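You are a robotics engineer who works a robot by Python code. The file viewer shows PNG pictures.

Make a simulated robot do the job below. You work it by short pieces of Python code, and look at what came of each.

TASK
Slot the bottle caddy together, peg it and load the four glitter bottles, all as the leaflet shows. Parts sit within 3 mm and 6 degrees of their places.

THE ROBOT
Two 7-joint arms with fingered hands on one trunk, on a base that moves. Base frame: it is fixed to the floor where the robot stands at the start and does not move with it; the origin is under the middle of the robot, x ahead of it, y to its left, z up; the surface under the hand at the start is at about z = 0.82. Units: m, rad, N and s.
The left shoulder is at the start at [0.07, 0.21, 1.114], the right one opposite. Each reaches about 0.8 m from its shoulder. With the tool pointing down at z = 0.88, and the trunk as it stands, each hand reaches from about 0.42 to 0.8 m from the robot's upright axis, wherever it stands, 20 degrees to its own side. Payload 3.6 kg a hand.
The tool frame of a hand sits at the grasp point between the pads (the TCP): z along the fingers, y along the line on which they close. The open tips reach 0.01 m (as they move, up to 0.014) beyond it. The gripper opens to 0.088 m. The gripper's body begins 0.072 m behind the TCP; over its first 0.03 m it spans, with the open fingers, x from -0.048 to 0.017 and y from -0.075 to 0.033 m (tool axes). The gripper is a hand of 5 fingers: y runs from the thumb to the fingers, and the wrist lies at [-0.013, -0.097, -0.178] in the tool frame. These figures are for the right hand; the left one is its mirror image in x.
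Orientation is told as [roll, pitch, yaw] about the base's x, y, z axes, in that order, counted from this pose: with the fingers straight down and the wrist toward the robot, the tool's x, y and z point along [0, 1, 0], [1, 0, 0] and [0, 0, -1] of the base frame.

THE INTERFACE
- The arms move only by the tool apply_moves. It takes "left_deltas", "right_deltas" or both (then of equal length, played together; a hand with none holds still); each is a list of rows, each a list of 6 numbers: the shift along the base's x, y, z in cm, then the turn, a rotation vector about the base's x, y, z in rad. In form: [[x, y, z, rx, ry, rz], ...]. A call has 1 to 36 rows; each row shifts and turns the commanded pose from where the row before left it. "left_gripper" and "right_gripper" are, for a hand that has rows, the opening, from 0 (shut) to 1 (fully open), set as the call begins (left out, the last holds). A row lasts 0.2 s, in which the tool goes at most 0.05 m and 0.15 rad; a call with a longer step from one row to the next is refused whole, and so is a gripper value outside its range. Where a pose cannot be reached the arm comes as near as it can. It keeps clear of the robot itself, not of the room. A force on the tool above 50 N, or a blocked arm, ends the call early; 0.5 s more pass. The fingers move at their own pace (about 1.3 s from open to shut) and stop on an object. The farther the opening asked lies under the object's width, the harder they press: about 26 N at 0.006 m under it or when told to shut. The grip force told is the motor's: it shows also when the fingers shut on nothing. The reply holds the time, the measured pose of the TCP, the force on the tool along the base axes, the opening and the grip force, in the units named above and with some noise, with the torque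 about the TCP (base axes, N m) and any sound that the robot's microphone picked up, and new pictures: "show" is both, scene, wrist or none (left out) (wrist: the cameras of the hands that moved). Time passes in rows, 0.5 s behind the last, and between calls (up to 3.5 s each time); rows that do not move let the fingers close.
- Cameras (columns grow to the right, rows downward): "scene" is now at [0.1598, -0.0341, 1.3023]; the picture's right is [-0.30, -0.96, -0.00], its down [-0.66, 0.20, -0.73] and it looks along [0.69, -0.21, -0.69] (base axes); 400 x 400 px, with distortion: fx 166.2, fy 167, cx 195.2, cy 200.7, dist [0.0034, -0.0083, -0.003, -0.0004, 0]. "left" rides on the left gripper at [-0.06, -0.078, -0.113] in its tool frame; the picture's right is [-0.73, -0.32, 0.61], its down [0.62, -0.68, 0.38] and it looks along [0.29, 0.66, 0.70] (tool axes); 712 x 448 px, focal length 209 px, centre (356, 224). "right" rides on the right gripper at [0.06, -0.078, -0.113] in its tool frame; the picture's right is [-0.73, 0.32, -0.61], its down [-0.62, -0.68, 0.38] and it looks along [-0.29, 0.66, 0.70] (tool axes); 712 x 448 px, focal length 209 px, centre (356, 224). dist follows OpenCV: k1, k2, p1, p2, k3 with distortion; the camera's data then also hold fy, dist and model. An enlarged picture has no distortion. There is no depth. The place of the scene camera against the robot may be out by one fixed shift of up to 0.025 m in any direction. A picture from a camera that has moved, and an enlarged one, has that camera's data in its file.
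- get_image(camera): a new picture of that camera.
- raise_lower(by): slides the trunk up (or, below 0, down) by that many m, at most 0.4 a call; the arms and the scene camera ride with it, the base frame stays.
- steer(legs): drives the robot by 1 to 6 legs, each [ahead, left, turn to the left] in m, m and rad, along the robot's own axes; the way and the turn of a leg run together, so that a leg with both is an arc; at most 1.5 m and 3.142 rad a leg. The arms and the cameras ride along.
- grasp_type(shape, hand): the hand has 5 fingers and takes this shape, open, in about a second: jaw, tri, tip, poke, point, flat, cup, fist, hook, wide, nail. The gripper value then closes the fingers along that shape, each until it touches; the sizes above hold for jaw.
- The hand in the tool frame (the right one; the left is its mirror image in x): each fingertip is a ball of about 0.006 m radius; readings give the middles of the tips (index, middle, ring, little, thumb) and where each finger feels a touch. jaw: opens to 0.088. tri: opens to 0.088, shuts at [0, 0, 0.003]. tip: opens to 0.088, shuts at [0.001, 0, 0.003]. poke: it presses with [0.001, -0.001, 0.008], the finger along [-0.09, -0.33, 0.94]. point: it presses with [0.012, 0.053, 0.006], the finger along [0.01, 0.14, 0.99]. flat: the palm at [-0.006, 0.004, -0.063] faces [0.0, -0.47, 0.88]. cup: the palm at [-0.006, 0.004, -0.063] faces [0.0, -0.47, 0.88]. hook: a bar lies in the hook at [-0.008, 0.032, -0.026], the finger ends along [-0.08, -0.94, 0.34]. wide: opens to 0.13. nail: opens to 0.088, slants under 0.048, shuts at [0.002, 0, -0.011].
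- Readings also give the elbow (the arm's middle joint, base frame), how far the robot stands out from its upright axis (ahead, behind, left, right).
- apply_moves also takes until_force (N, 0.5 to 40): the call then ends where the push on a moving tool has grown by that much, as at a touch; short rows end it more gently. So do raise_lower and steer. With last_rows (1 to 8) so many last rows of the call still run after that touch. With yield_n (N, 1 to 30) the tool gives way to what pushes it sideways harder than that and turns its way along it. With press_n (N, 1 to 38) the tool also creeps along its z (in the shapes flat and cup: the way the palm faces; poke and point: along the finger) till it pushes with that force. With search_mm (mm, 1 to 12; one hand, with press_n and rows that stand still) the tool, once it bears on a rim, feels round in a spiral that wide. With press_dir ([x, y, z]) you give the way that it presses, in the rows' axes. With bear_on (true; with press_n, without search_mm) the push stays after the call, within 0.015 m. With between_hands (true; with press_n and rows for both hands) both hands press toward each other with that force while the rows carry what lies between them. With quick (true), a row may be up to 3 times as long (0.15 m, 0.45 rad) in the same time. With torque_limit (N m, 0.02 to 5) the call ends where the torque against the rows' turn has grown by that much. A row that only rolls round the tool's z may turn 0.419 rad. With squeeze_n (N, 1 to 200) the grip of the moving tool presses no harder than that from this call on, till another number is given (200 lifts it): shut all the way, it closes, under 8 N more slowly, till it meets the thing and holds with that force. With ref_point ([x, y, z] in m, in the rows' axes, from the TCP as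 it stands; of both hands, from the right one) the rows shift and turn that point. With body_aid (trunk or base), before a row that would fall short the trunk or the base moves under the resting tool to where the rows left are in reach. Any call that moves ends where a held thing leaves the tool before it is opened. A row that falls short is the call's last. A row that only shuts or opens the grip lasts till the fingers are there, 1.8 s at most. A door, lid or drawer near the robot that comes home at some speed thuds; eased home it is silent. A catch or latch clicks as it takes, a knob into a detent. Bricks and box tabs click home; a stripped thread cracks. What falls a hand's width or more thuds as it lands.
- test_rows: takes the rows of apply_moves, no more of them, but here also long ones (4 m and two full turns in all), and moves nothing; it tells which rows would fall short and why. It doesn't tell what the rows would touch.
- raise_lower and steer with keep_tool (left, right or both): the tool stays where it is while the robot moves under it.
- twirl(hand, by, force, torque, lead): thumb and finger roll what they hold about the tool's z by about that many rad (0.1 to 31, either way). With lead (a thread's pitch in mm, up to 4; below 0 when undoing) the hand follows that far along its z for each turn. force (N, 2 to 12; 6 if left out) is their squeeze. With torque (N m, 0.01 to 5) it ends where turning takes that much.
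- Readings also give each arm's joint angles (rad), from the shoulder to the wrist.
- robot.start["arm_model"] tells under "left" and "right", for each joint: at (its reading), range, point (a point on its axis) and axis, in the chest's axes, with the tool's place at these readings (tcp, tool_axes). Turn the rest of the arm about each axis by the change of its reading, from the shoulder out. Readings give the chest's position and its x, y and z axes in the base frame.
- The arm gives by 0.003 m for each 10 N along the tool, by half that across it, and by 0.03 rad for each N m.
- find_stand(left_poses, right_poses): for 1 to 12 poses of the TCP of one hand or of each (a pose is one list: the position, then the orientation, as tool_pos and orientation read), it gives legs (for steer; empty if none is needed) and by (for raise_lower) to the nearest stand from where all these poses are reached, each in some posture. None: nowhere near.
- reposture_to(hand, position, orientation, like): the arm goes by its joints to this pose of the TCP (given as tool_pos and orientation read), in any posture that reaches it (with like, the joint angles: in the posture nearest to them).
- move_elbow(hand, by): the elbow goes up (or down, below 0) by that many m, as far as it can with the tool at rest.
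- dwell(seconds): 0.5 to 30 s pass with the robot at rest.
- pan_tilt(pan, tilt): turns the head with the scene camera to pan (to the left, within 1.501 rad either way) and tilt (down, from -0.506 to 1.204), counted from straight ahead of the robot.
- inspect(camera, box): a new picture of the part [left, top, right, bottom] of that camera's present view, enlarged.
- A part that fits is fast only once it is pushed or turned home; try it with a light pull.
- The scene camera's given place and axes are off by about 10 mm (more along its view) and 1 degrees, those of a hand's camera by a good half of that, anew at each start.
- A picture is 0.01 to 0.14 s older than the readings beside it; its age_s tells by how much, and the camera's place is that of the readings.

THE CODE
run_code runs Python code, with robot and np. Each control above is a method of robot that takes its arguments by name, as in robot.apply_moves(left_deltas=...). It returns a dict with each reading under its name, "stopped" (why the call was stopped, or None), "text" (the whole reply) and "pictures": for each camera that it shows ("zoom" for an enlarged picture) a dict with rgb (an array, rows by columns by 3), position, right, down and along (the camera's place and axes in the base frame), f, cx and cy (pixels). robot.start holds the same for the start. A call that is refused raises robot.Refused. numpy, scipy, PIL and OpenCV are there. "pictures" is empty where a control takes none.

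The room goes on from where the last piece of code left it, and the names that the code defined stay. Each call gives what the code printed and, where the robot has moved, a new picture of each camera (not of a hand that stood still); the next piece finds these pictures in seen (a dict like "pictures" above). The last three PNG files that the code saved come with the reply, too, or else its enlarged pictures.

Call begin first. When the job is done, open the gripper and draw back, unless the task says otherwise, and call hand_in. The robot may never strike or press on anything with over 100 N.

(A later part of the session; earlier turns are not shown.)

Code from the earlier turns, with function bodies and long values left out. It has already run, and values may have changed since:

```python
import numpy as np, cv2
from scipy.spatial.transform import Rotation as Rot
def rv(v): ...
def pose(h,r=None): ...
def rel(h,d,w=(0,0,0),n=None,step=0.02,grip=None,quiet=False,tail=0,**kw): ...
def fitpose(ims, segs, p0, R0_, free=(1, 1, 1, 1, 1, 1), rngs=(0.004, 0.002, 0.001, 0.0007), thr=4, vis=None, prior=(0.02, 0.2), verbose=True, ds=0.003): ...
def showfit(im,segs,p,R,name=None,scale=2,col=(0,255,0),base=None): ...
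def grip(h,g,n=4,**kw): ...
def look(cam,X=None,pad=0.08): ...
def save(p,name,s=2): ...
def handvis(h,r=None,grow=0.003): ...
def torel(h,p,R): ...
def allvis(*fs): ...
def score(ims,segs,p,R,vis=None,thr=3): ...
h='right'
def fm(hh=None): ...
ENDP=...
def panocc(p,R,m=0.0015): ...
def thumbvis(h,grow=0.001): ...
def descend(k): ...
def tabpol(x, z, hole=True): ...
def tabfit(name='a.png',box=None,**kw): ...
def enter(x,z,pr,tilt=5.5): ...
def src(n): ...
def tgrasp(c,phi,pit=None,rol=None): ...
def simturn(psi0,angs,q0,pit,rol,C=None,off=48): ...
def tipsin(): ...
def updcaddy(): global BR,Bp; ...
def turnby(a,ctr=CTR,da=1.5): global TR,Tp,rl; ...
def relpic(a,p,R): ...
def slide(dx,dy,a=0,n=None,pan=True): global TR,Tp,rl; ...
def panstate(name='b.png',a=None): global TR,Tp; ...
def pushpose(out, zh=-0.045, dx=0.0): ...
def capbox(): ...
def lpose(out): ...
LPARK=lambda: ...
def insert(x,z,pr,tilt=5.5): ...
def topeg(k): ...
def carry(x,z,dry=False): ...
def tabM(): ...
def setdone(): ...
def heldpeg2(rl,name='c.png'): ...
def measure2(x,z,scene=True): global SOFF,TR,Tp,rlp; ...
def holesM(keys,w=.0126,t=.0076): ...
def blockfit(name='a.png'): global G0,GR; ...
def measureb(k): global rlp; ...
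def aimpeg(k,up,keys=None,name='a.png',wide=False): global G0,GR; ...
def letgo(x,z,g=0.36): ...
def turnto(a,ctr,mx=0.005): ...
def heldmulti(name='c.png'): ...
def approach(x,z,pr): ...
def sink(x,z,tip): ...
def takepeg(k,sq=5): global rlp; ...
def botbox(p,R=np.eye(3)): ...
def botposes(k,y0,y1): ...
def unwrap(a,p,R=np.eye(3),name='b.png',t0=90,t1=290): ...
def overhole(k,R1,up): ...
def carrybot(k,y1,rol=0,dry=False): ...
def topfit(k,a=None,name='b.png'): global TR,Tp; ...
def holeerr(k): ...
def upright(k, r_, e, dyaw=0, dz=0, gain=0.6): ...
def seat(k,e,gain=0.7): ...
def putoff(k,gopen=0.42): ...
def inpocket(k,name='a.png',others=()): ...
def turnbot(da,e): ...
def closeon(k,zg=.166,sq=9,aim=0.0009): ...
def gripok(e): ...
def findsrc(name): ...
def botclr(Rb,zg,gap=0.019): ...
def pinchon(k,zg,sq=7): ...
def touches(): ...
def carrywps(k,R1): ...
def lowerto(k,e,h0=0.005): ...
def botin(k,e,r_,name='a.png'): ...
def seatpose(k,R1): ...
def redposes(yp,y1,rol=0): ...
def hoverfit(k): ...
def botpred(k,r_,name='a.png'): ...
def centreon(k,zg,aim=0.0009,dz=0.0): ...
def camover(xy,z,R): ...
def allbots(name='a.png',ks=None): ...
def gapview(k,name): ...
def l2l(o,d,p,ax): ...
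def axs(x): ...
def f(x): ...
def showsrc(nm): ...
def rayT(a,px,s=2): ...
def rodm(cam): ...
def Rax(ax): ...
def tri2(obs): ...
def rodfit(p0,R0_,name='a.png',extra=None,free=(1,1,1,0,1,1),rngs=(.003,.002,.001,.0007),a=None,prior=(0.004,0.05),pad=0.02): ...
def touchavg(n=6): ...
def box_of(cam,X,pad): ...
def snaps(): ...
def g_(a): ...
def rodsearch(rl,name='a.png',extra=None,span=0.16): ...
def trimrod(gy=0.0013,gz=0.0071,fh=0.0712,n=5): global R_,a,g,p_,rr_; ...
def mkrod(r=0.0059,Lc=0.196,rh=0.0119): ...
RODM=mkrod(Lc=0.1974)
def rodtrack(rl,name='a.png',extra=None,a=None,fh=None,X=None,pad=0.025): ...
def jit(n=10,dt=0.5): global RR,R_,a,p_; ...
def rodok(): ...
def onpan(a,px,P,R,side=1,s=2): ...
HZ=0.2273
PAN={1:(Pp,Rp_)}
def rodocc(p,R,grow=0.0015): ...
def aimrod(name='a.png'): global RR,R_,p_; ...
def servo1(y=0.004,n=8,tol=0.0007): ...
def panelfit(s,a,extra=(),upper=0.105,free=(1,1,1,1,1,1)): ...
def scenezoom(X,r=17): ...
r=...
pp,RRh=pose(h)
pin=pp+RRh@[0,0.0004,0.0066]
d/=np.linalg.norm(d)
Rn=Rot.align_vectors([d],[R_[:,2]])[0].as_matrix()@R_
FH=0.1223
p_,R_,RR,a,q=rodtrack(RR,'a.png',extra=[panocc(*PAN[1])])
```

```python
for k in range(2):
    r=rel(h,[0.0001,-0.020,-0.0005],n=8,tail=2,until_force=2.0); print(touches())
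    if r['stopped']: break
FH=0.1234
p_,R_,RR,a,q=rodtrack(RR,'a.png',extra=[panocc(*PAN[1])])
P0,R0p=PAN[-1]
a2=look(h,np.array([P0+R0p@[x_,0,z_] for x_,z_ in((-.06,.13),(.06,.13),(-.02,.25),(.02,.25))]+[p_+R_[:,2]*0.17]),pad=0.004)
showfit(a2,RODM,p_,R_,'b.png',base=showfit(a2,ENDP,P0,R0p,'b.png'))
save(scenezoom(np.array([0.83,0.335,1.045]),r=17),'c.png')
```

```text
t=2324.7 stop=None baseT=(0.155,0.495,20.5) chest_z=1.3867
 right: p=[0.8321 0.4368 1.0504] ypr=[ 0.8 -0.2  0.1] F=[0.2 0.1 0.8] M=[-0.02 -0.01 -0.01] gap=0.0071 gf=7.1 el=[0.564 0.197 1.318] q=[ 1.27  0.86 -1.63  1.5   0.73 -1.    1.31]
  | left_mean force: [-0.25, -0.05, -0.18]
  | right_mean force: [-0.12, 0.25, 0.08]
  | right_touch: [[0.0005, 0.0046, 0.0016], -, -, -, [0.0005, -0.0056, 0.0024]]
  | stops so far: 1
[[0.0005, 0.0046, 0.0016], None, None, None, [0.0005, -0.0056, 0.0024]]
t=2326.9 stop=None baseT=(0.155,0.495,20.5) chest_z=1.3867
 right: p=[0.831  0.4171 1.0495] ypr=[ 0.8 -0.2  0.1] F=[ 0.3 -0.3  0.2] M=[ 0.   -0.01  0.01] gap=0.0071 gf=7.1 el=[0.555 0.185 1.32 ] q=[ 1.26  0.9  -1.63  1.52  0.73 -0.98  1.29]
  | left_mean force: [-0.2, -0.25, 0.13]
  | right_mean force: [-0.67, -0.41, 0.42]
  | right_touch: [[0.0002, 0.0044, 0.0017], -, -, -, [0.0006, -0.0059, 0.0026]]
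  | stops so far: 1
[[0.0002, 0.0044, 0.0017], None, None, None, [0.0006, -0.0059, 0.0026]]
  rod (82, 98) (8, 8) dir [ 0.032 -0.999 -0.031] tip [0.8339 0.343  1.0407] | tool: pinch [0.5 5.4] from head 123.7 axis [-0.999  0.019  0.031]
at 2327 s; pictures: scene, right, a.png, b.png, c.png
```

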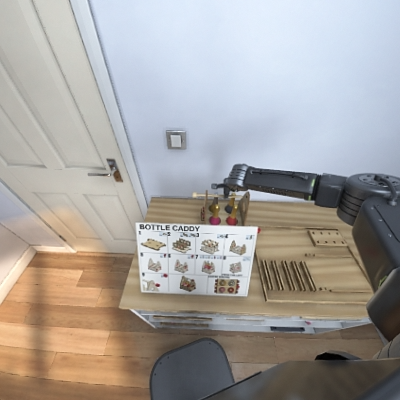

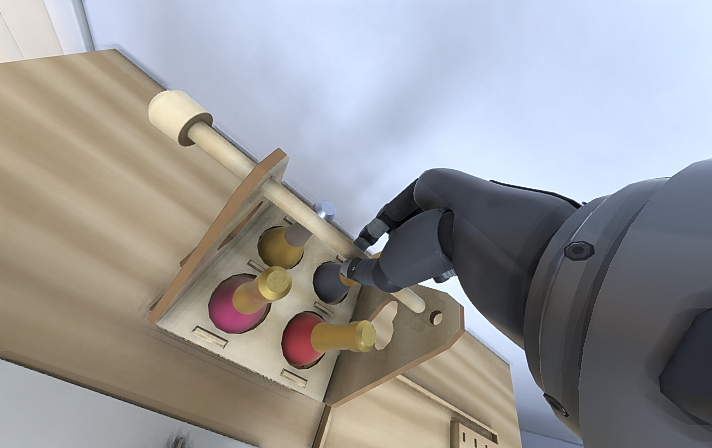

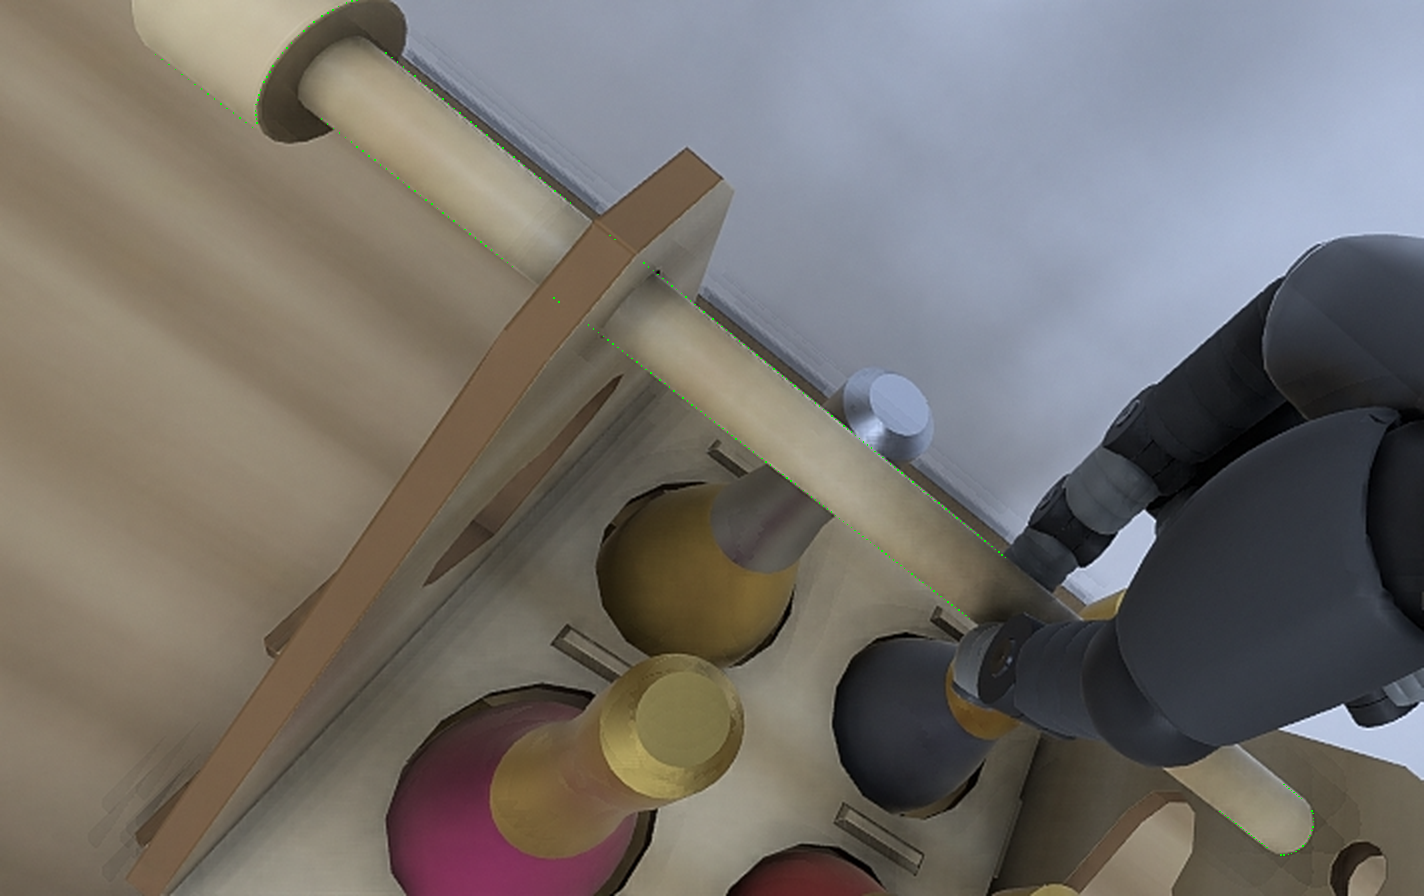

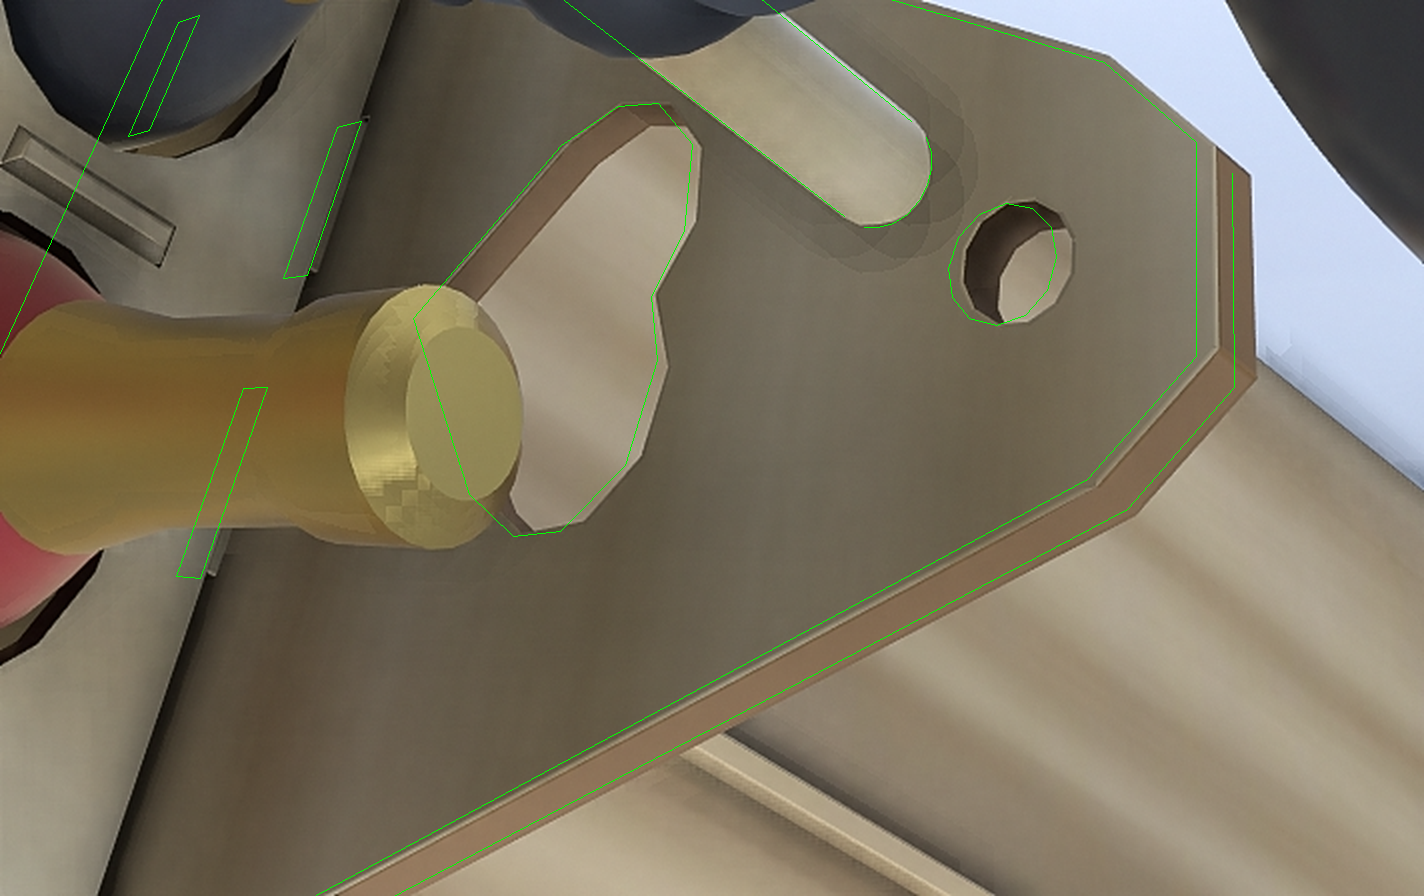

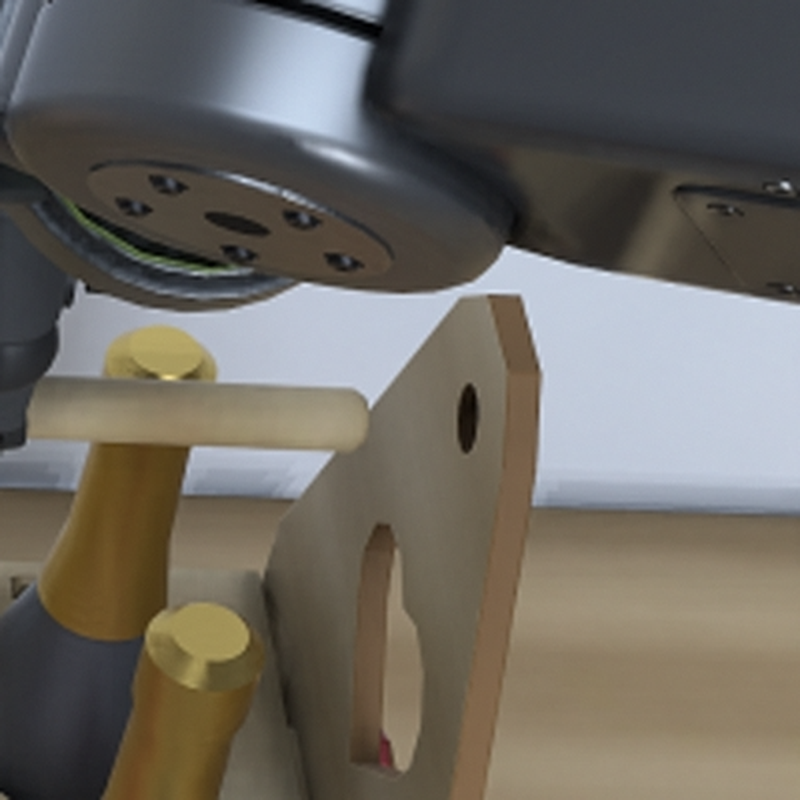

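```python
P,R,sc=panelfit(-1,a2,(rodocc(p_,R_),)); print(sc,(P+R@[0,0.003,HZ]).round(4)); PAN[-1]=(P,R)
r=rel(h,[0.0002,-0.013,0.0012],n=7,tail=3,until_force=1.8); print(touches())
def aimR():
    global p_,R_,RR
    p_,R_,RR,a,q=rodtrack(RR,None,extra=[panocc(*PAN[1])])
    P0,R0p=PAN[-1]; Hh=P0+R0p@[0,0.003,HZ]
    a2=look(h,np.array([Hh+[x_,y_,z_] for x_ in(-.015,.015) for y_ in(-0.01,0.03) for z_ in(-.02,.02)]),pad=0.004)
    showfit(a2,RODM,p_,R_,'b.png',base=showfit(a2,ENDP,P0,R0p,'b.png'))
    save(scenezoom(np.array([0.83,0.335,1.045]),r=12),'c.png')
aimR()
```

```text
(116, 173) [0.8322 0.3288 1.0459]
t=2329.1 stop=None baseT=(0.155,0.495,20.5) chest_z=1.3861
 right: p=[0.8317 0.4045 1.051 ] ypr=[ 0.8 -0.2  0.1] F=[ 0.3 -0.3 -0.1] M=[-0.01 -0.    0.02] gap=0.0075 gf=7.1 el=[0.558 0.174 1.325] q=[ 1.29  0.94 -1.66  1.53  0.75 -0.95  1.28]
  | left_mean force: [0.32, -0.17, 0.1]
  | right_mean force: [-0.05, 0.05, -0.32]
  | right_touch: [[0.0009, 0.0043, 0.002], -, -, -, [0.0013, -0.0056, 0.002]]
  | stops so far: 1
[[0.0009, 0.0043, 0.002], None, None, None, [0.0013, -0.0056, 0.002]]
  rod (86, 95) (5, 8) dir [ 0.04  -0.999  0.001] tip [0.8358 0.3287 1.0455] | tool: pinch [0.8 5.3] from head 123.9 axis [-1.     0.026  0.001]
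at 2329 s; pictures: scene, right, b.png, c.png
```

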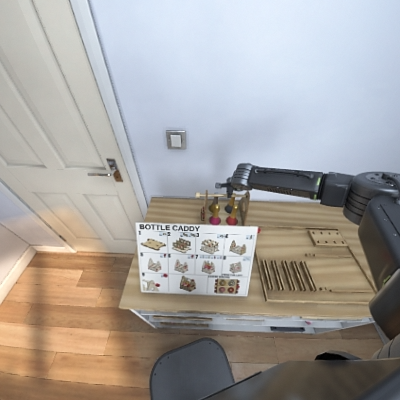

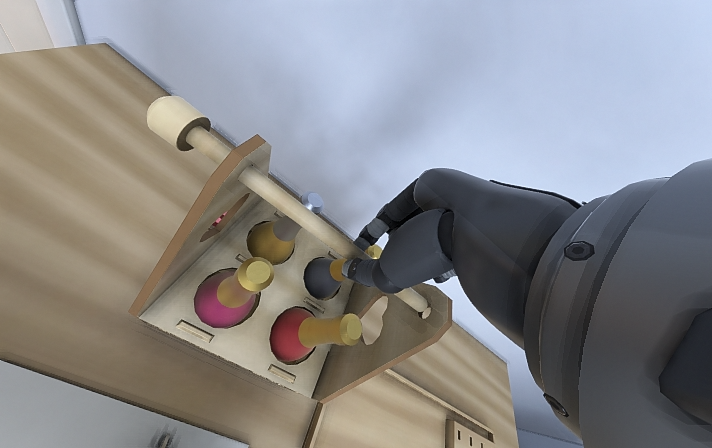

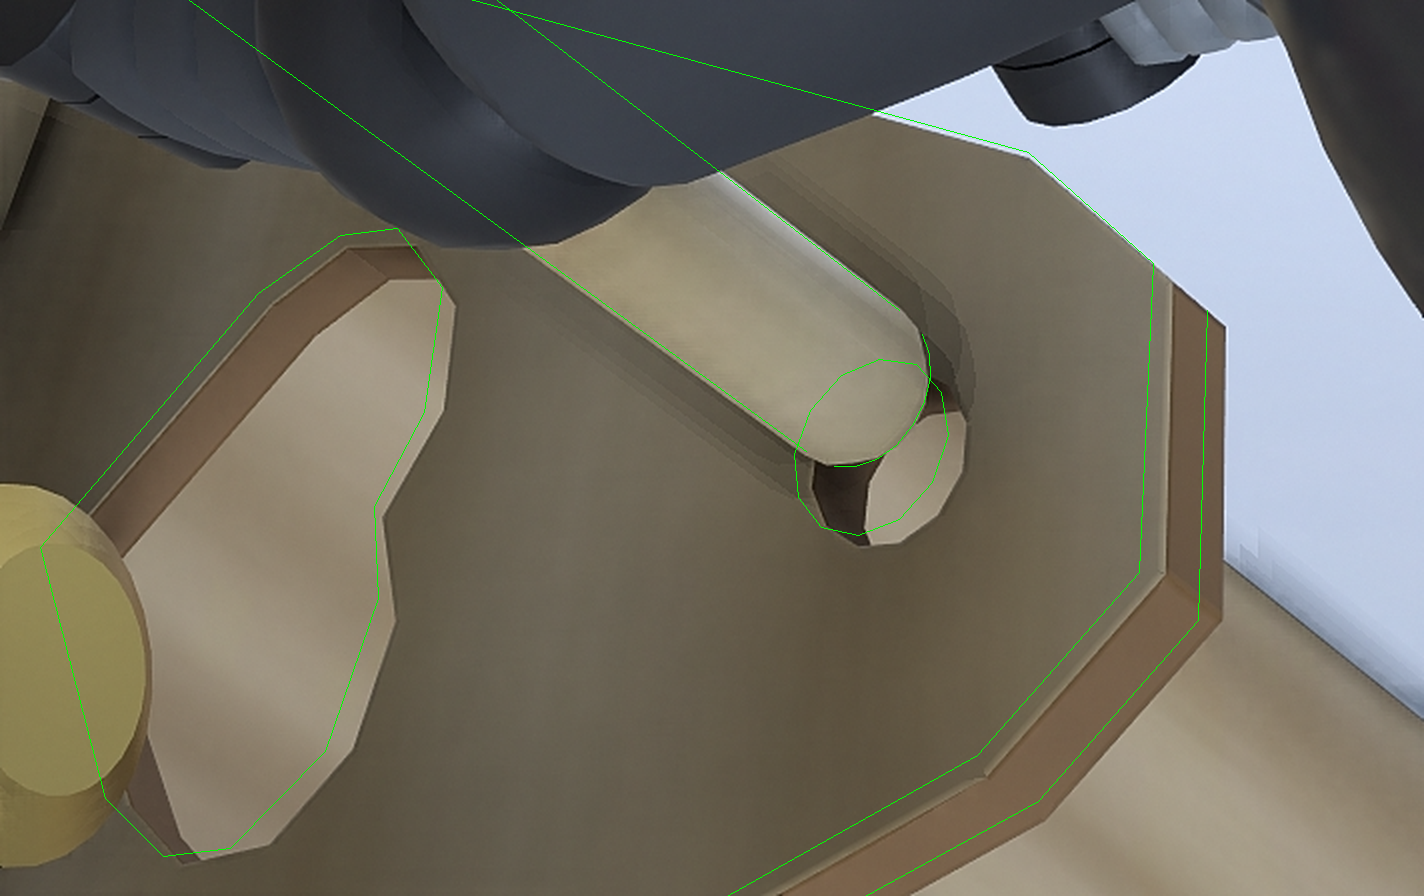

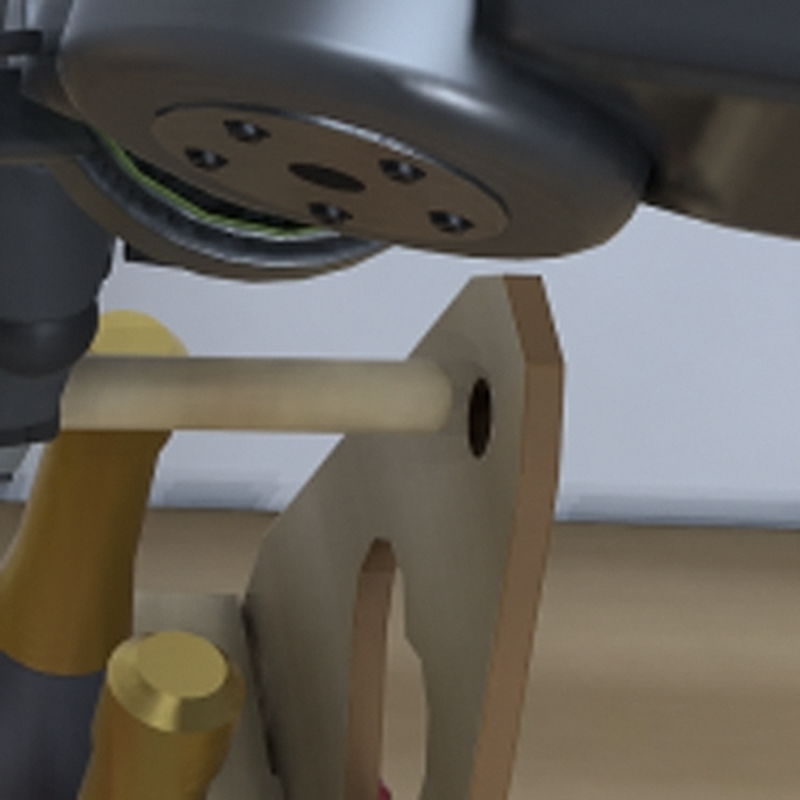

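```python
r=rel(h,[-0.0005,-0.001,-0.0012],n=3,tail=3,until_force=1.8); print(touches())
aimR()
```

```text
t=2330.5 stop=None baseT=(0.155,0.495,20.5) chest_z=1.3861
 right: p=[0.8316 0.4037 1.0494] ypr=[ 0.8 -0.2  0.1] F=[1.  0.2 0.1] M=[ 0.03 -0.01 -0.01] gap=0.0075 gf=6.6 el=[0.557 0.177 1.326] q=[ 1.29  0.94 -1.66  1.53  0.75 -0.95  1.28]
  | left_mean force: [0.22, -0.31, 0.2]
  | right_mean force: [0.07, -0.28, 0.02]
  | right_touch: [[0.0001, 0.0056, 0.0018], -, -, -, [0.0008, -0.006, 0.0019]]
  | stops so far: 1
[[0.0001, 0.0056, 0.0018], None, None, None, [0.0008, -0.006, 0.0019]]
  rod (80, 94) (7, 8) dir [ 0.036 -0.999 -0.021] tip [0.8355 0.3283 1.0433] | tool: pinch [0.6 5.2] from head 123.4 axis [-1.     0.023  0.021]
at 2331 s; pictures: scene, b.png, c.png
```

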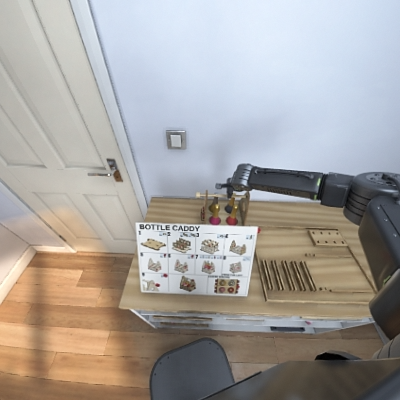

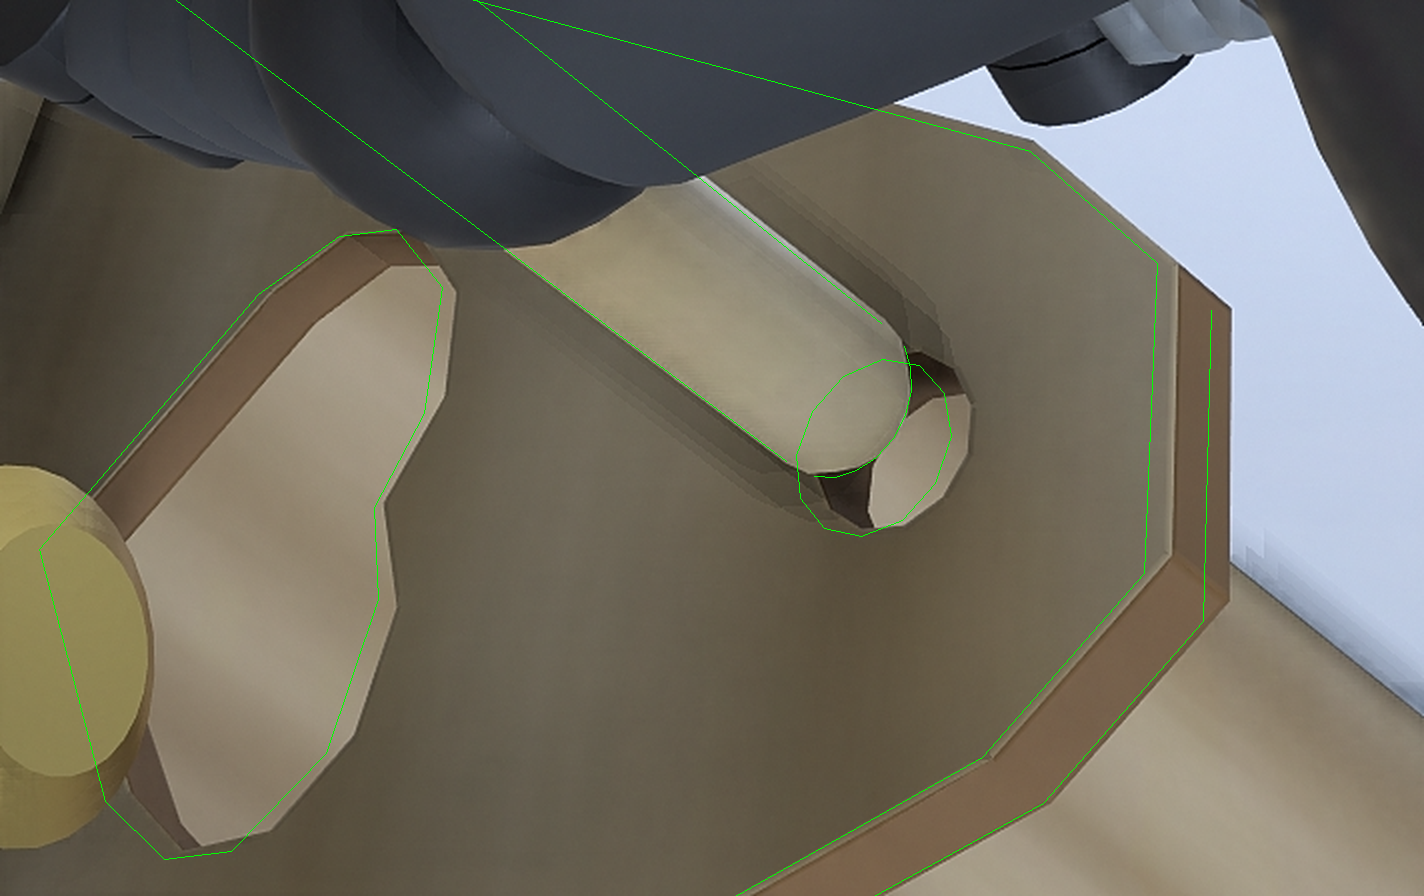

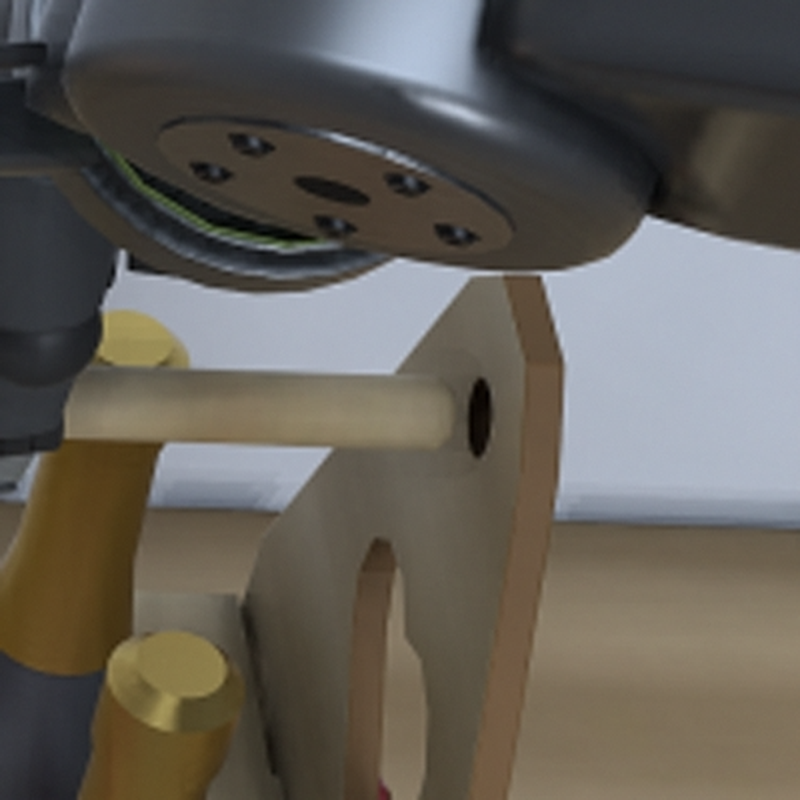

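```python
r=rel(h,[0.0002,-0.014,0.0001],n=14,tail=3,until_force=1.8); print(touches())
aimR()
```

```text
t=2334.1 stop=None baseT=(0.155,0.495,20.5) chest_z=1.3861
 right: p=[0.8321 0.3897 1.0496] ypr=[ 0.8 -0.2  0.1] F=[-0.7  0.6 -1. ] M=[-0.02  0.02  0.  ] gap=0.0069 gf=6.5 el=[0.547 0.168 1.326] q=[ 1.28  0.97 -1.66  1.54  0.75 -0.93  1.26]
  | left_mean force: [0.18, -0.21, 0.01]
  | right_mean force: [0.07, -0.24, 0.36]
  | right_touch: [[0.0016, 0.0043, 0.002], -, -, -, [0.0012, -0.0053, 0.0021]]
  | stops so far: 1
[[0.0016, 0.0043, 0.002], None, None, None, [0.0012, -0.0053, 0.0021]]
  rod (69, 95) (6, 8) dir [ 0.067 -0.995 -0.071] tip [0.8393 0.3148 1.035 ] | tool: pinch [2.6 8.5] from head 123.3 axis [-0.996  0.054  0.072]
at 2334 s; pictures: scene, right, b.png, c.png
```

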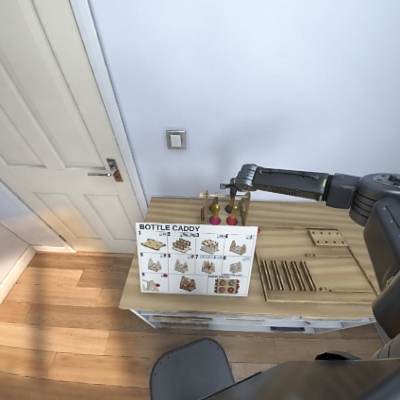

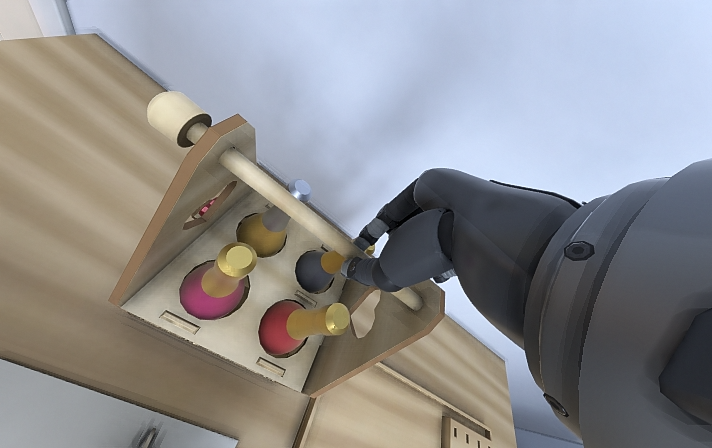

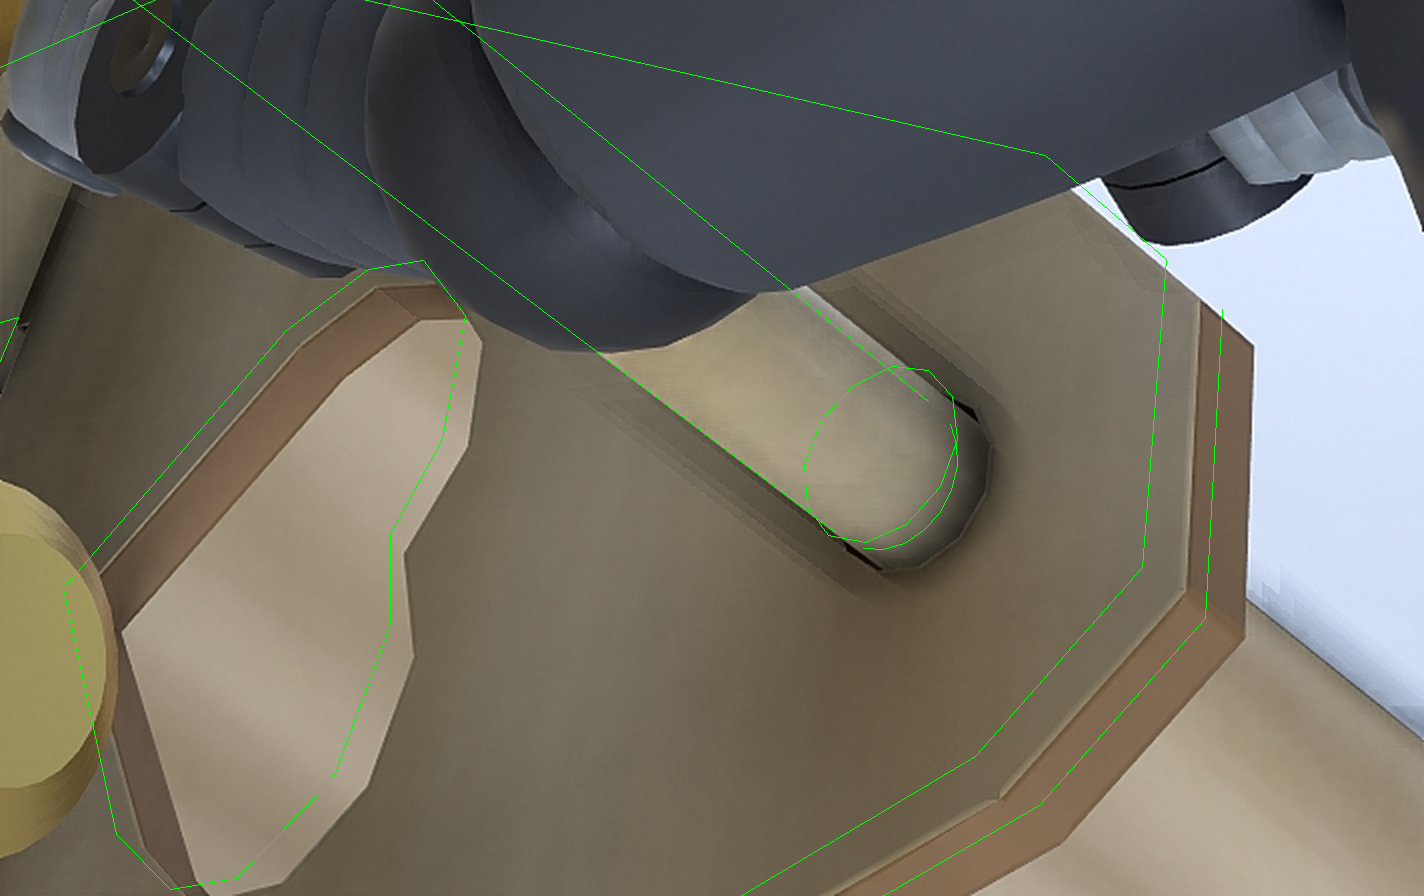

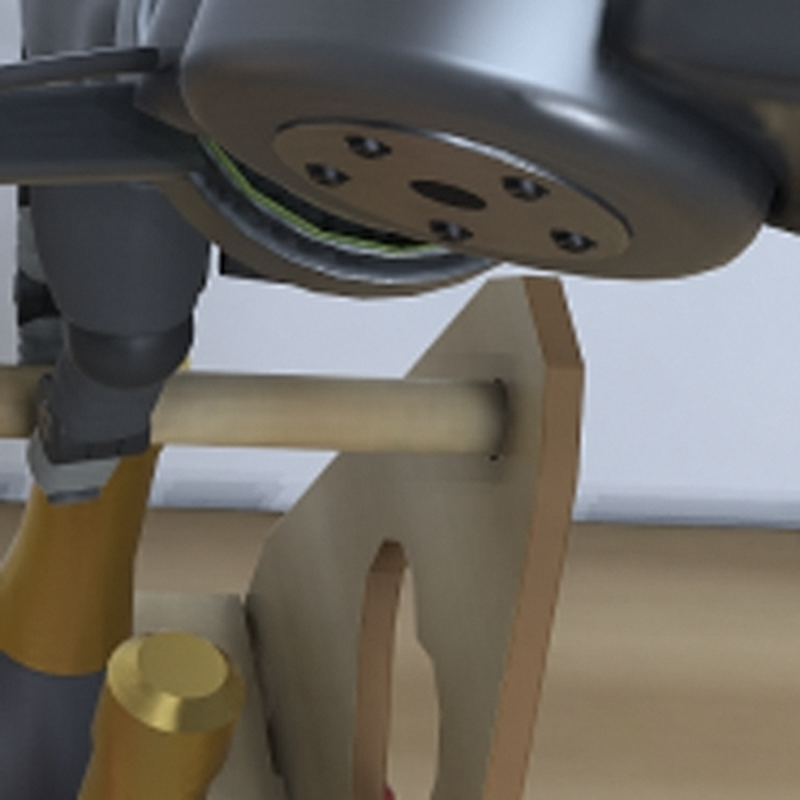

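```python
r=rel(h,[0.0001,-0.006,0.0],n=6,tail=3,until_force=1.5); print(touches())
save(scenezoom(np.array([0.83,0.42,1.0]),r=36),'c.png')
a=look(h,np.array([[0.83,0.54,1.045],[0.83,0.48,1.045]]),pad=0.025); save(a,'b.png')
```

```text
t=2336.3 stop=None baseT=(0.155,0.495,20.5) chest_z=1.3861
 right: p=[0.8321 0.3842 1.0507] ypr=[ 0.8 -0.2  0.1] F=[-0.8 -0.6 -0.1] M=[-0.02  0.01  0.02] gap=0.0069 gf=6.7 el=[0.55  0.163 1.326] q=[ 1.28  0.98 -1.66  1.54  0.76 -0.92  1.25]
  | left_mean force: [-0.02, -0.13, -0.18]
  | right_mean force: [0.39, 0.01, 0.0]
  | right_touch: [[0.0008, 0.0049, 0.0022], -, -, -, [0.0006, -0.0063, 0.0022]]
  | stops so far: 1
[[0.0008, 0.0049, 0.0022], None, None, None, [0.0006, -0.0063, 0.0022]]
at 2336 s; pictures: scene, right, c.png, b.png
```

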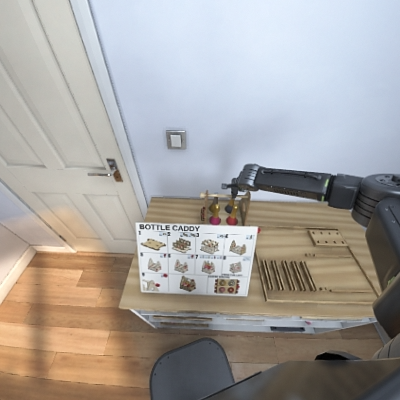

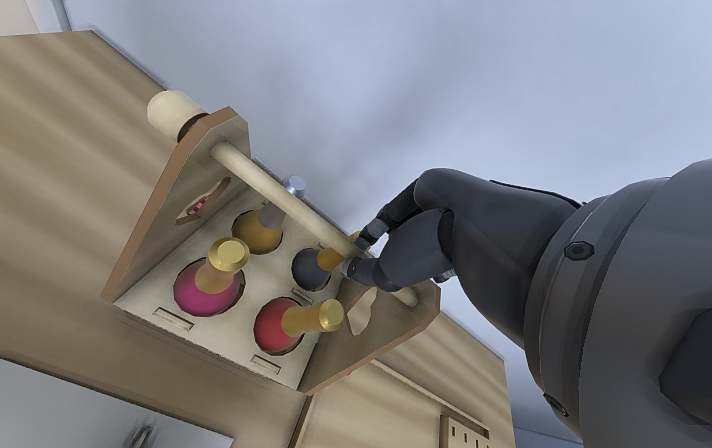

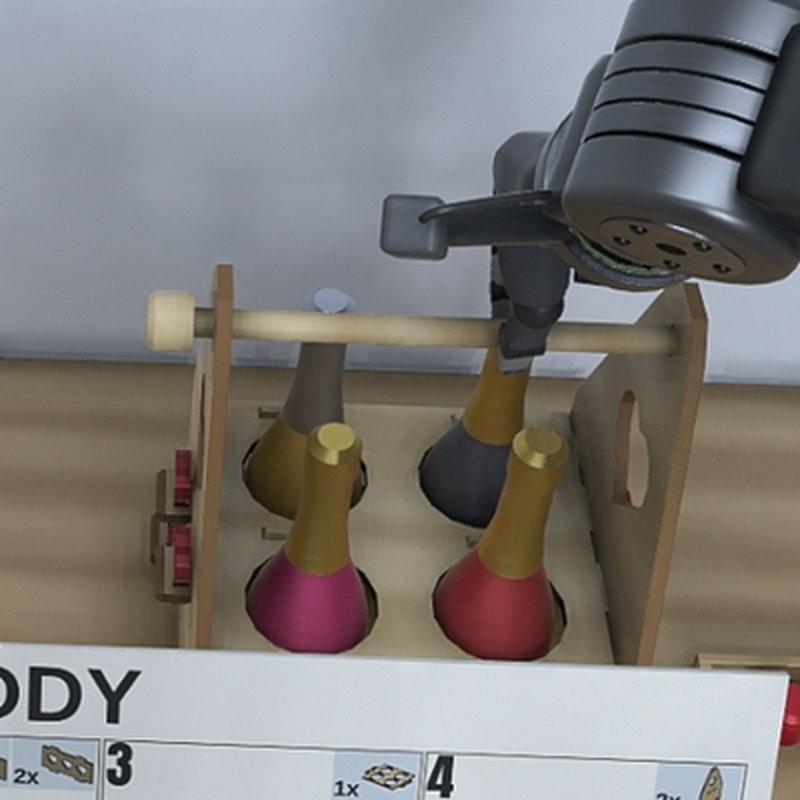

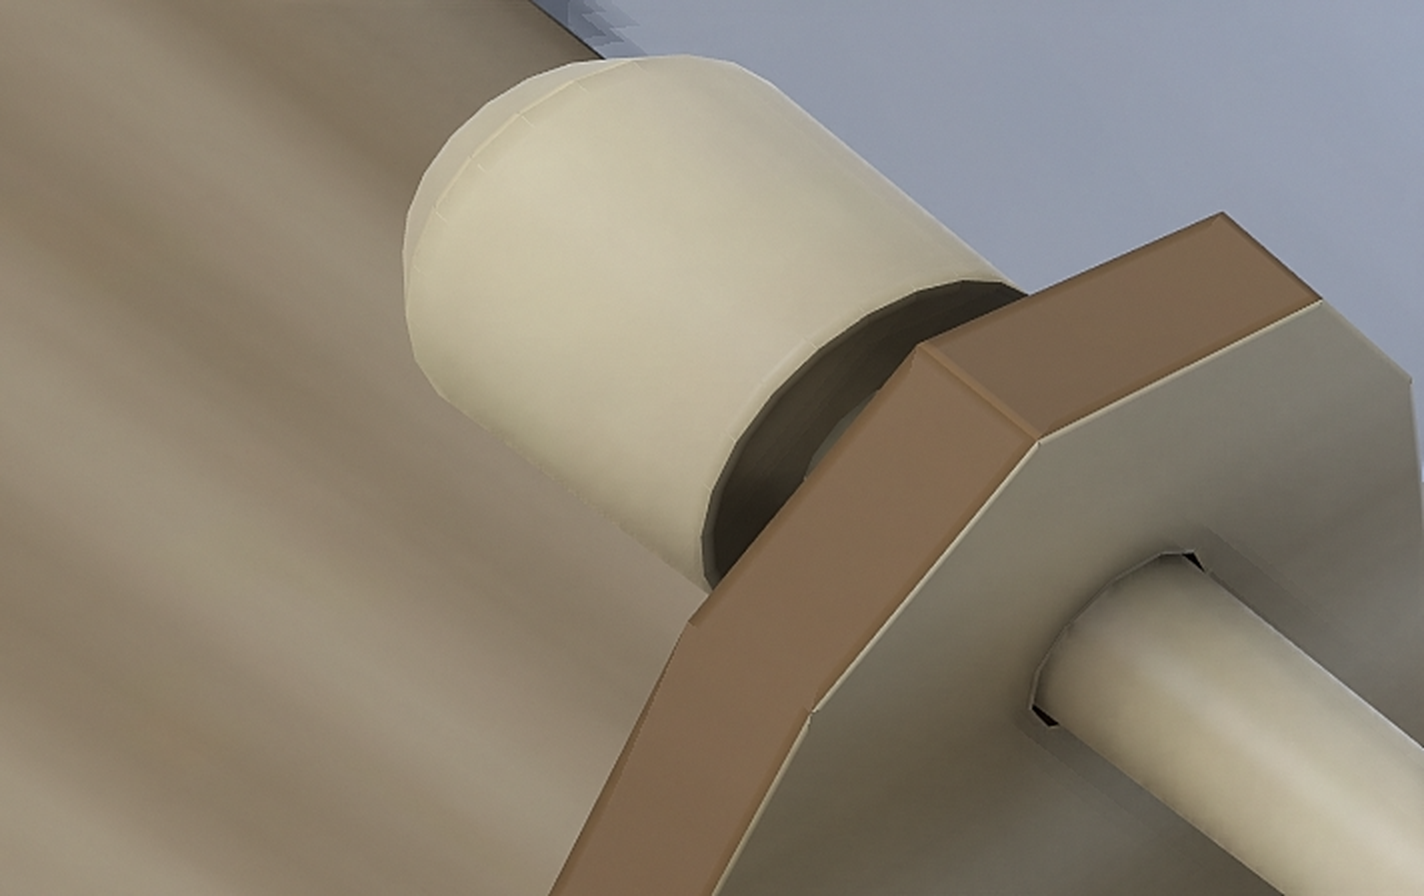

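```python
a=look(h); save(a,'a.png')
P0,R0p=PAN[1]; print('old',{s:(PAN[s][0]+PAN[s][1]@[0,0,HZ]).round(4) for s in(1,-1)})
res={}
for s in(1,-1):
    P0,R0p=PAN[s]
    a2=look(h,np.array([P0+R0p@[x_,0,z_] for x_,z_ in((-.075,.10),(.075,.10),(-.02,.25),(.02,.25))]),pad=0.006)
    best=None
    for dv in(0,-0.002,-0.004,-0.006):
        Rg=rv([-dv/0.2,0,0])@R0p; Pg=P0+[0,-dv*0.1,0]
        vis=allvis(handvis(h),thumbvis(h),lambda pc,X:X[:,2]>0.925)
        P,R=fitpose([a2],ENDP,Pg,Rg,vis=vis,thr=3,rngs=(.003,.002,.001,.0007),ds=0.0015,prior=(0.003,0.03),verbose=False); sc=score([a2],ENDP,P,R,vis,3)
        if best is None or sc[0]/sc[1]>best[0]: best=(sc[0]/sc[1],sc,P,R)
    _,sc,P,R=best; res[s]=(P,R); print(s,sc,P.round(4),'hole',(P+R@[0,0,HZ]).round(4),'up',R[:,2].round(4),'ex',R[:,0].round(4))
    showfit(a2,ENDP,P,R,'b.png' if s==1 else 'c.png')
```

```text
old {1: array([0.8305, 0.5034, 1.0452]), -1: array([0.8322, 0.3258, 1.0459])}
1 (179, 221) [0.8289 0.5    0.8168] hole [0.8294 0.4983 1.0441] up [ 0.0024 -0.0076  1.    ] ex [ 0.9998  0.022  -0.0023]
-1 (128, 153) [0.8335 0.3235 0.8201] hole [0.8307 0.3246 1.0473] up [-0.0122  0.0047  0.9999] ex [0.9999 0.0092 0.0122]
at 2336 s; pictures: a.png, b.png, c.png
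```

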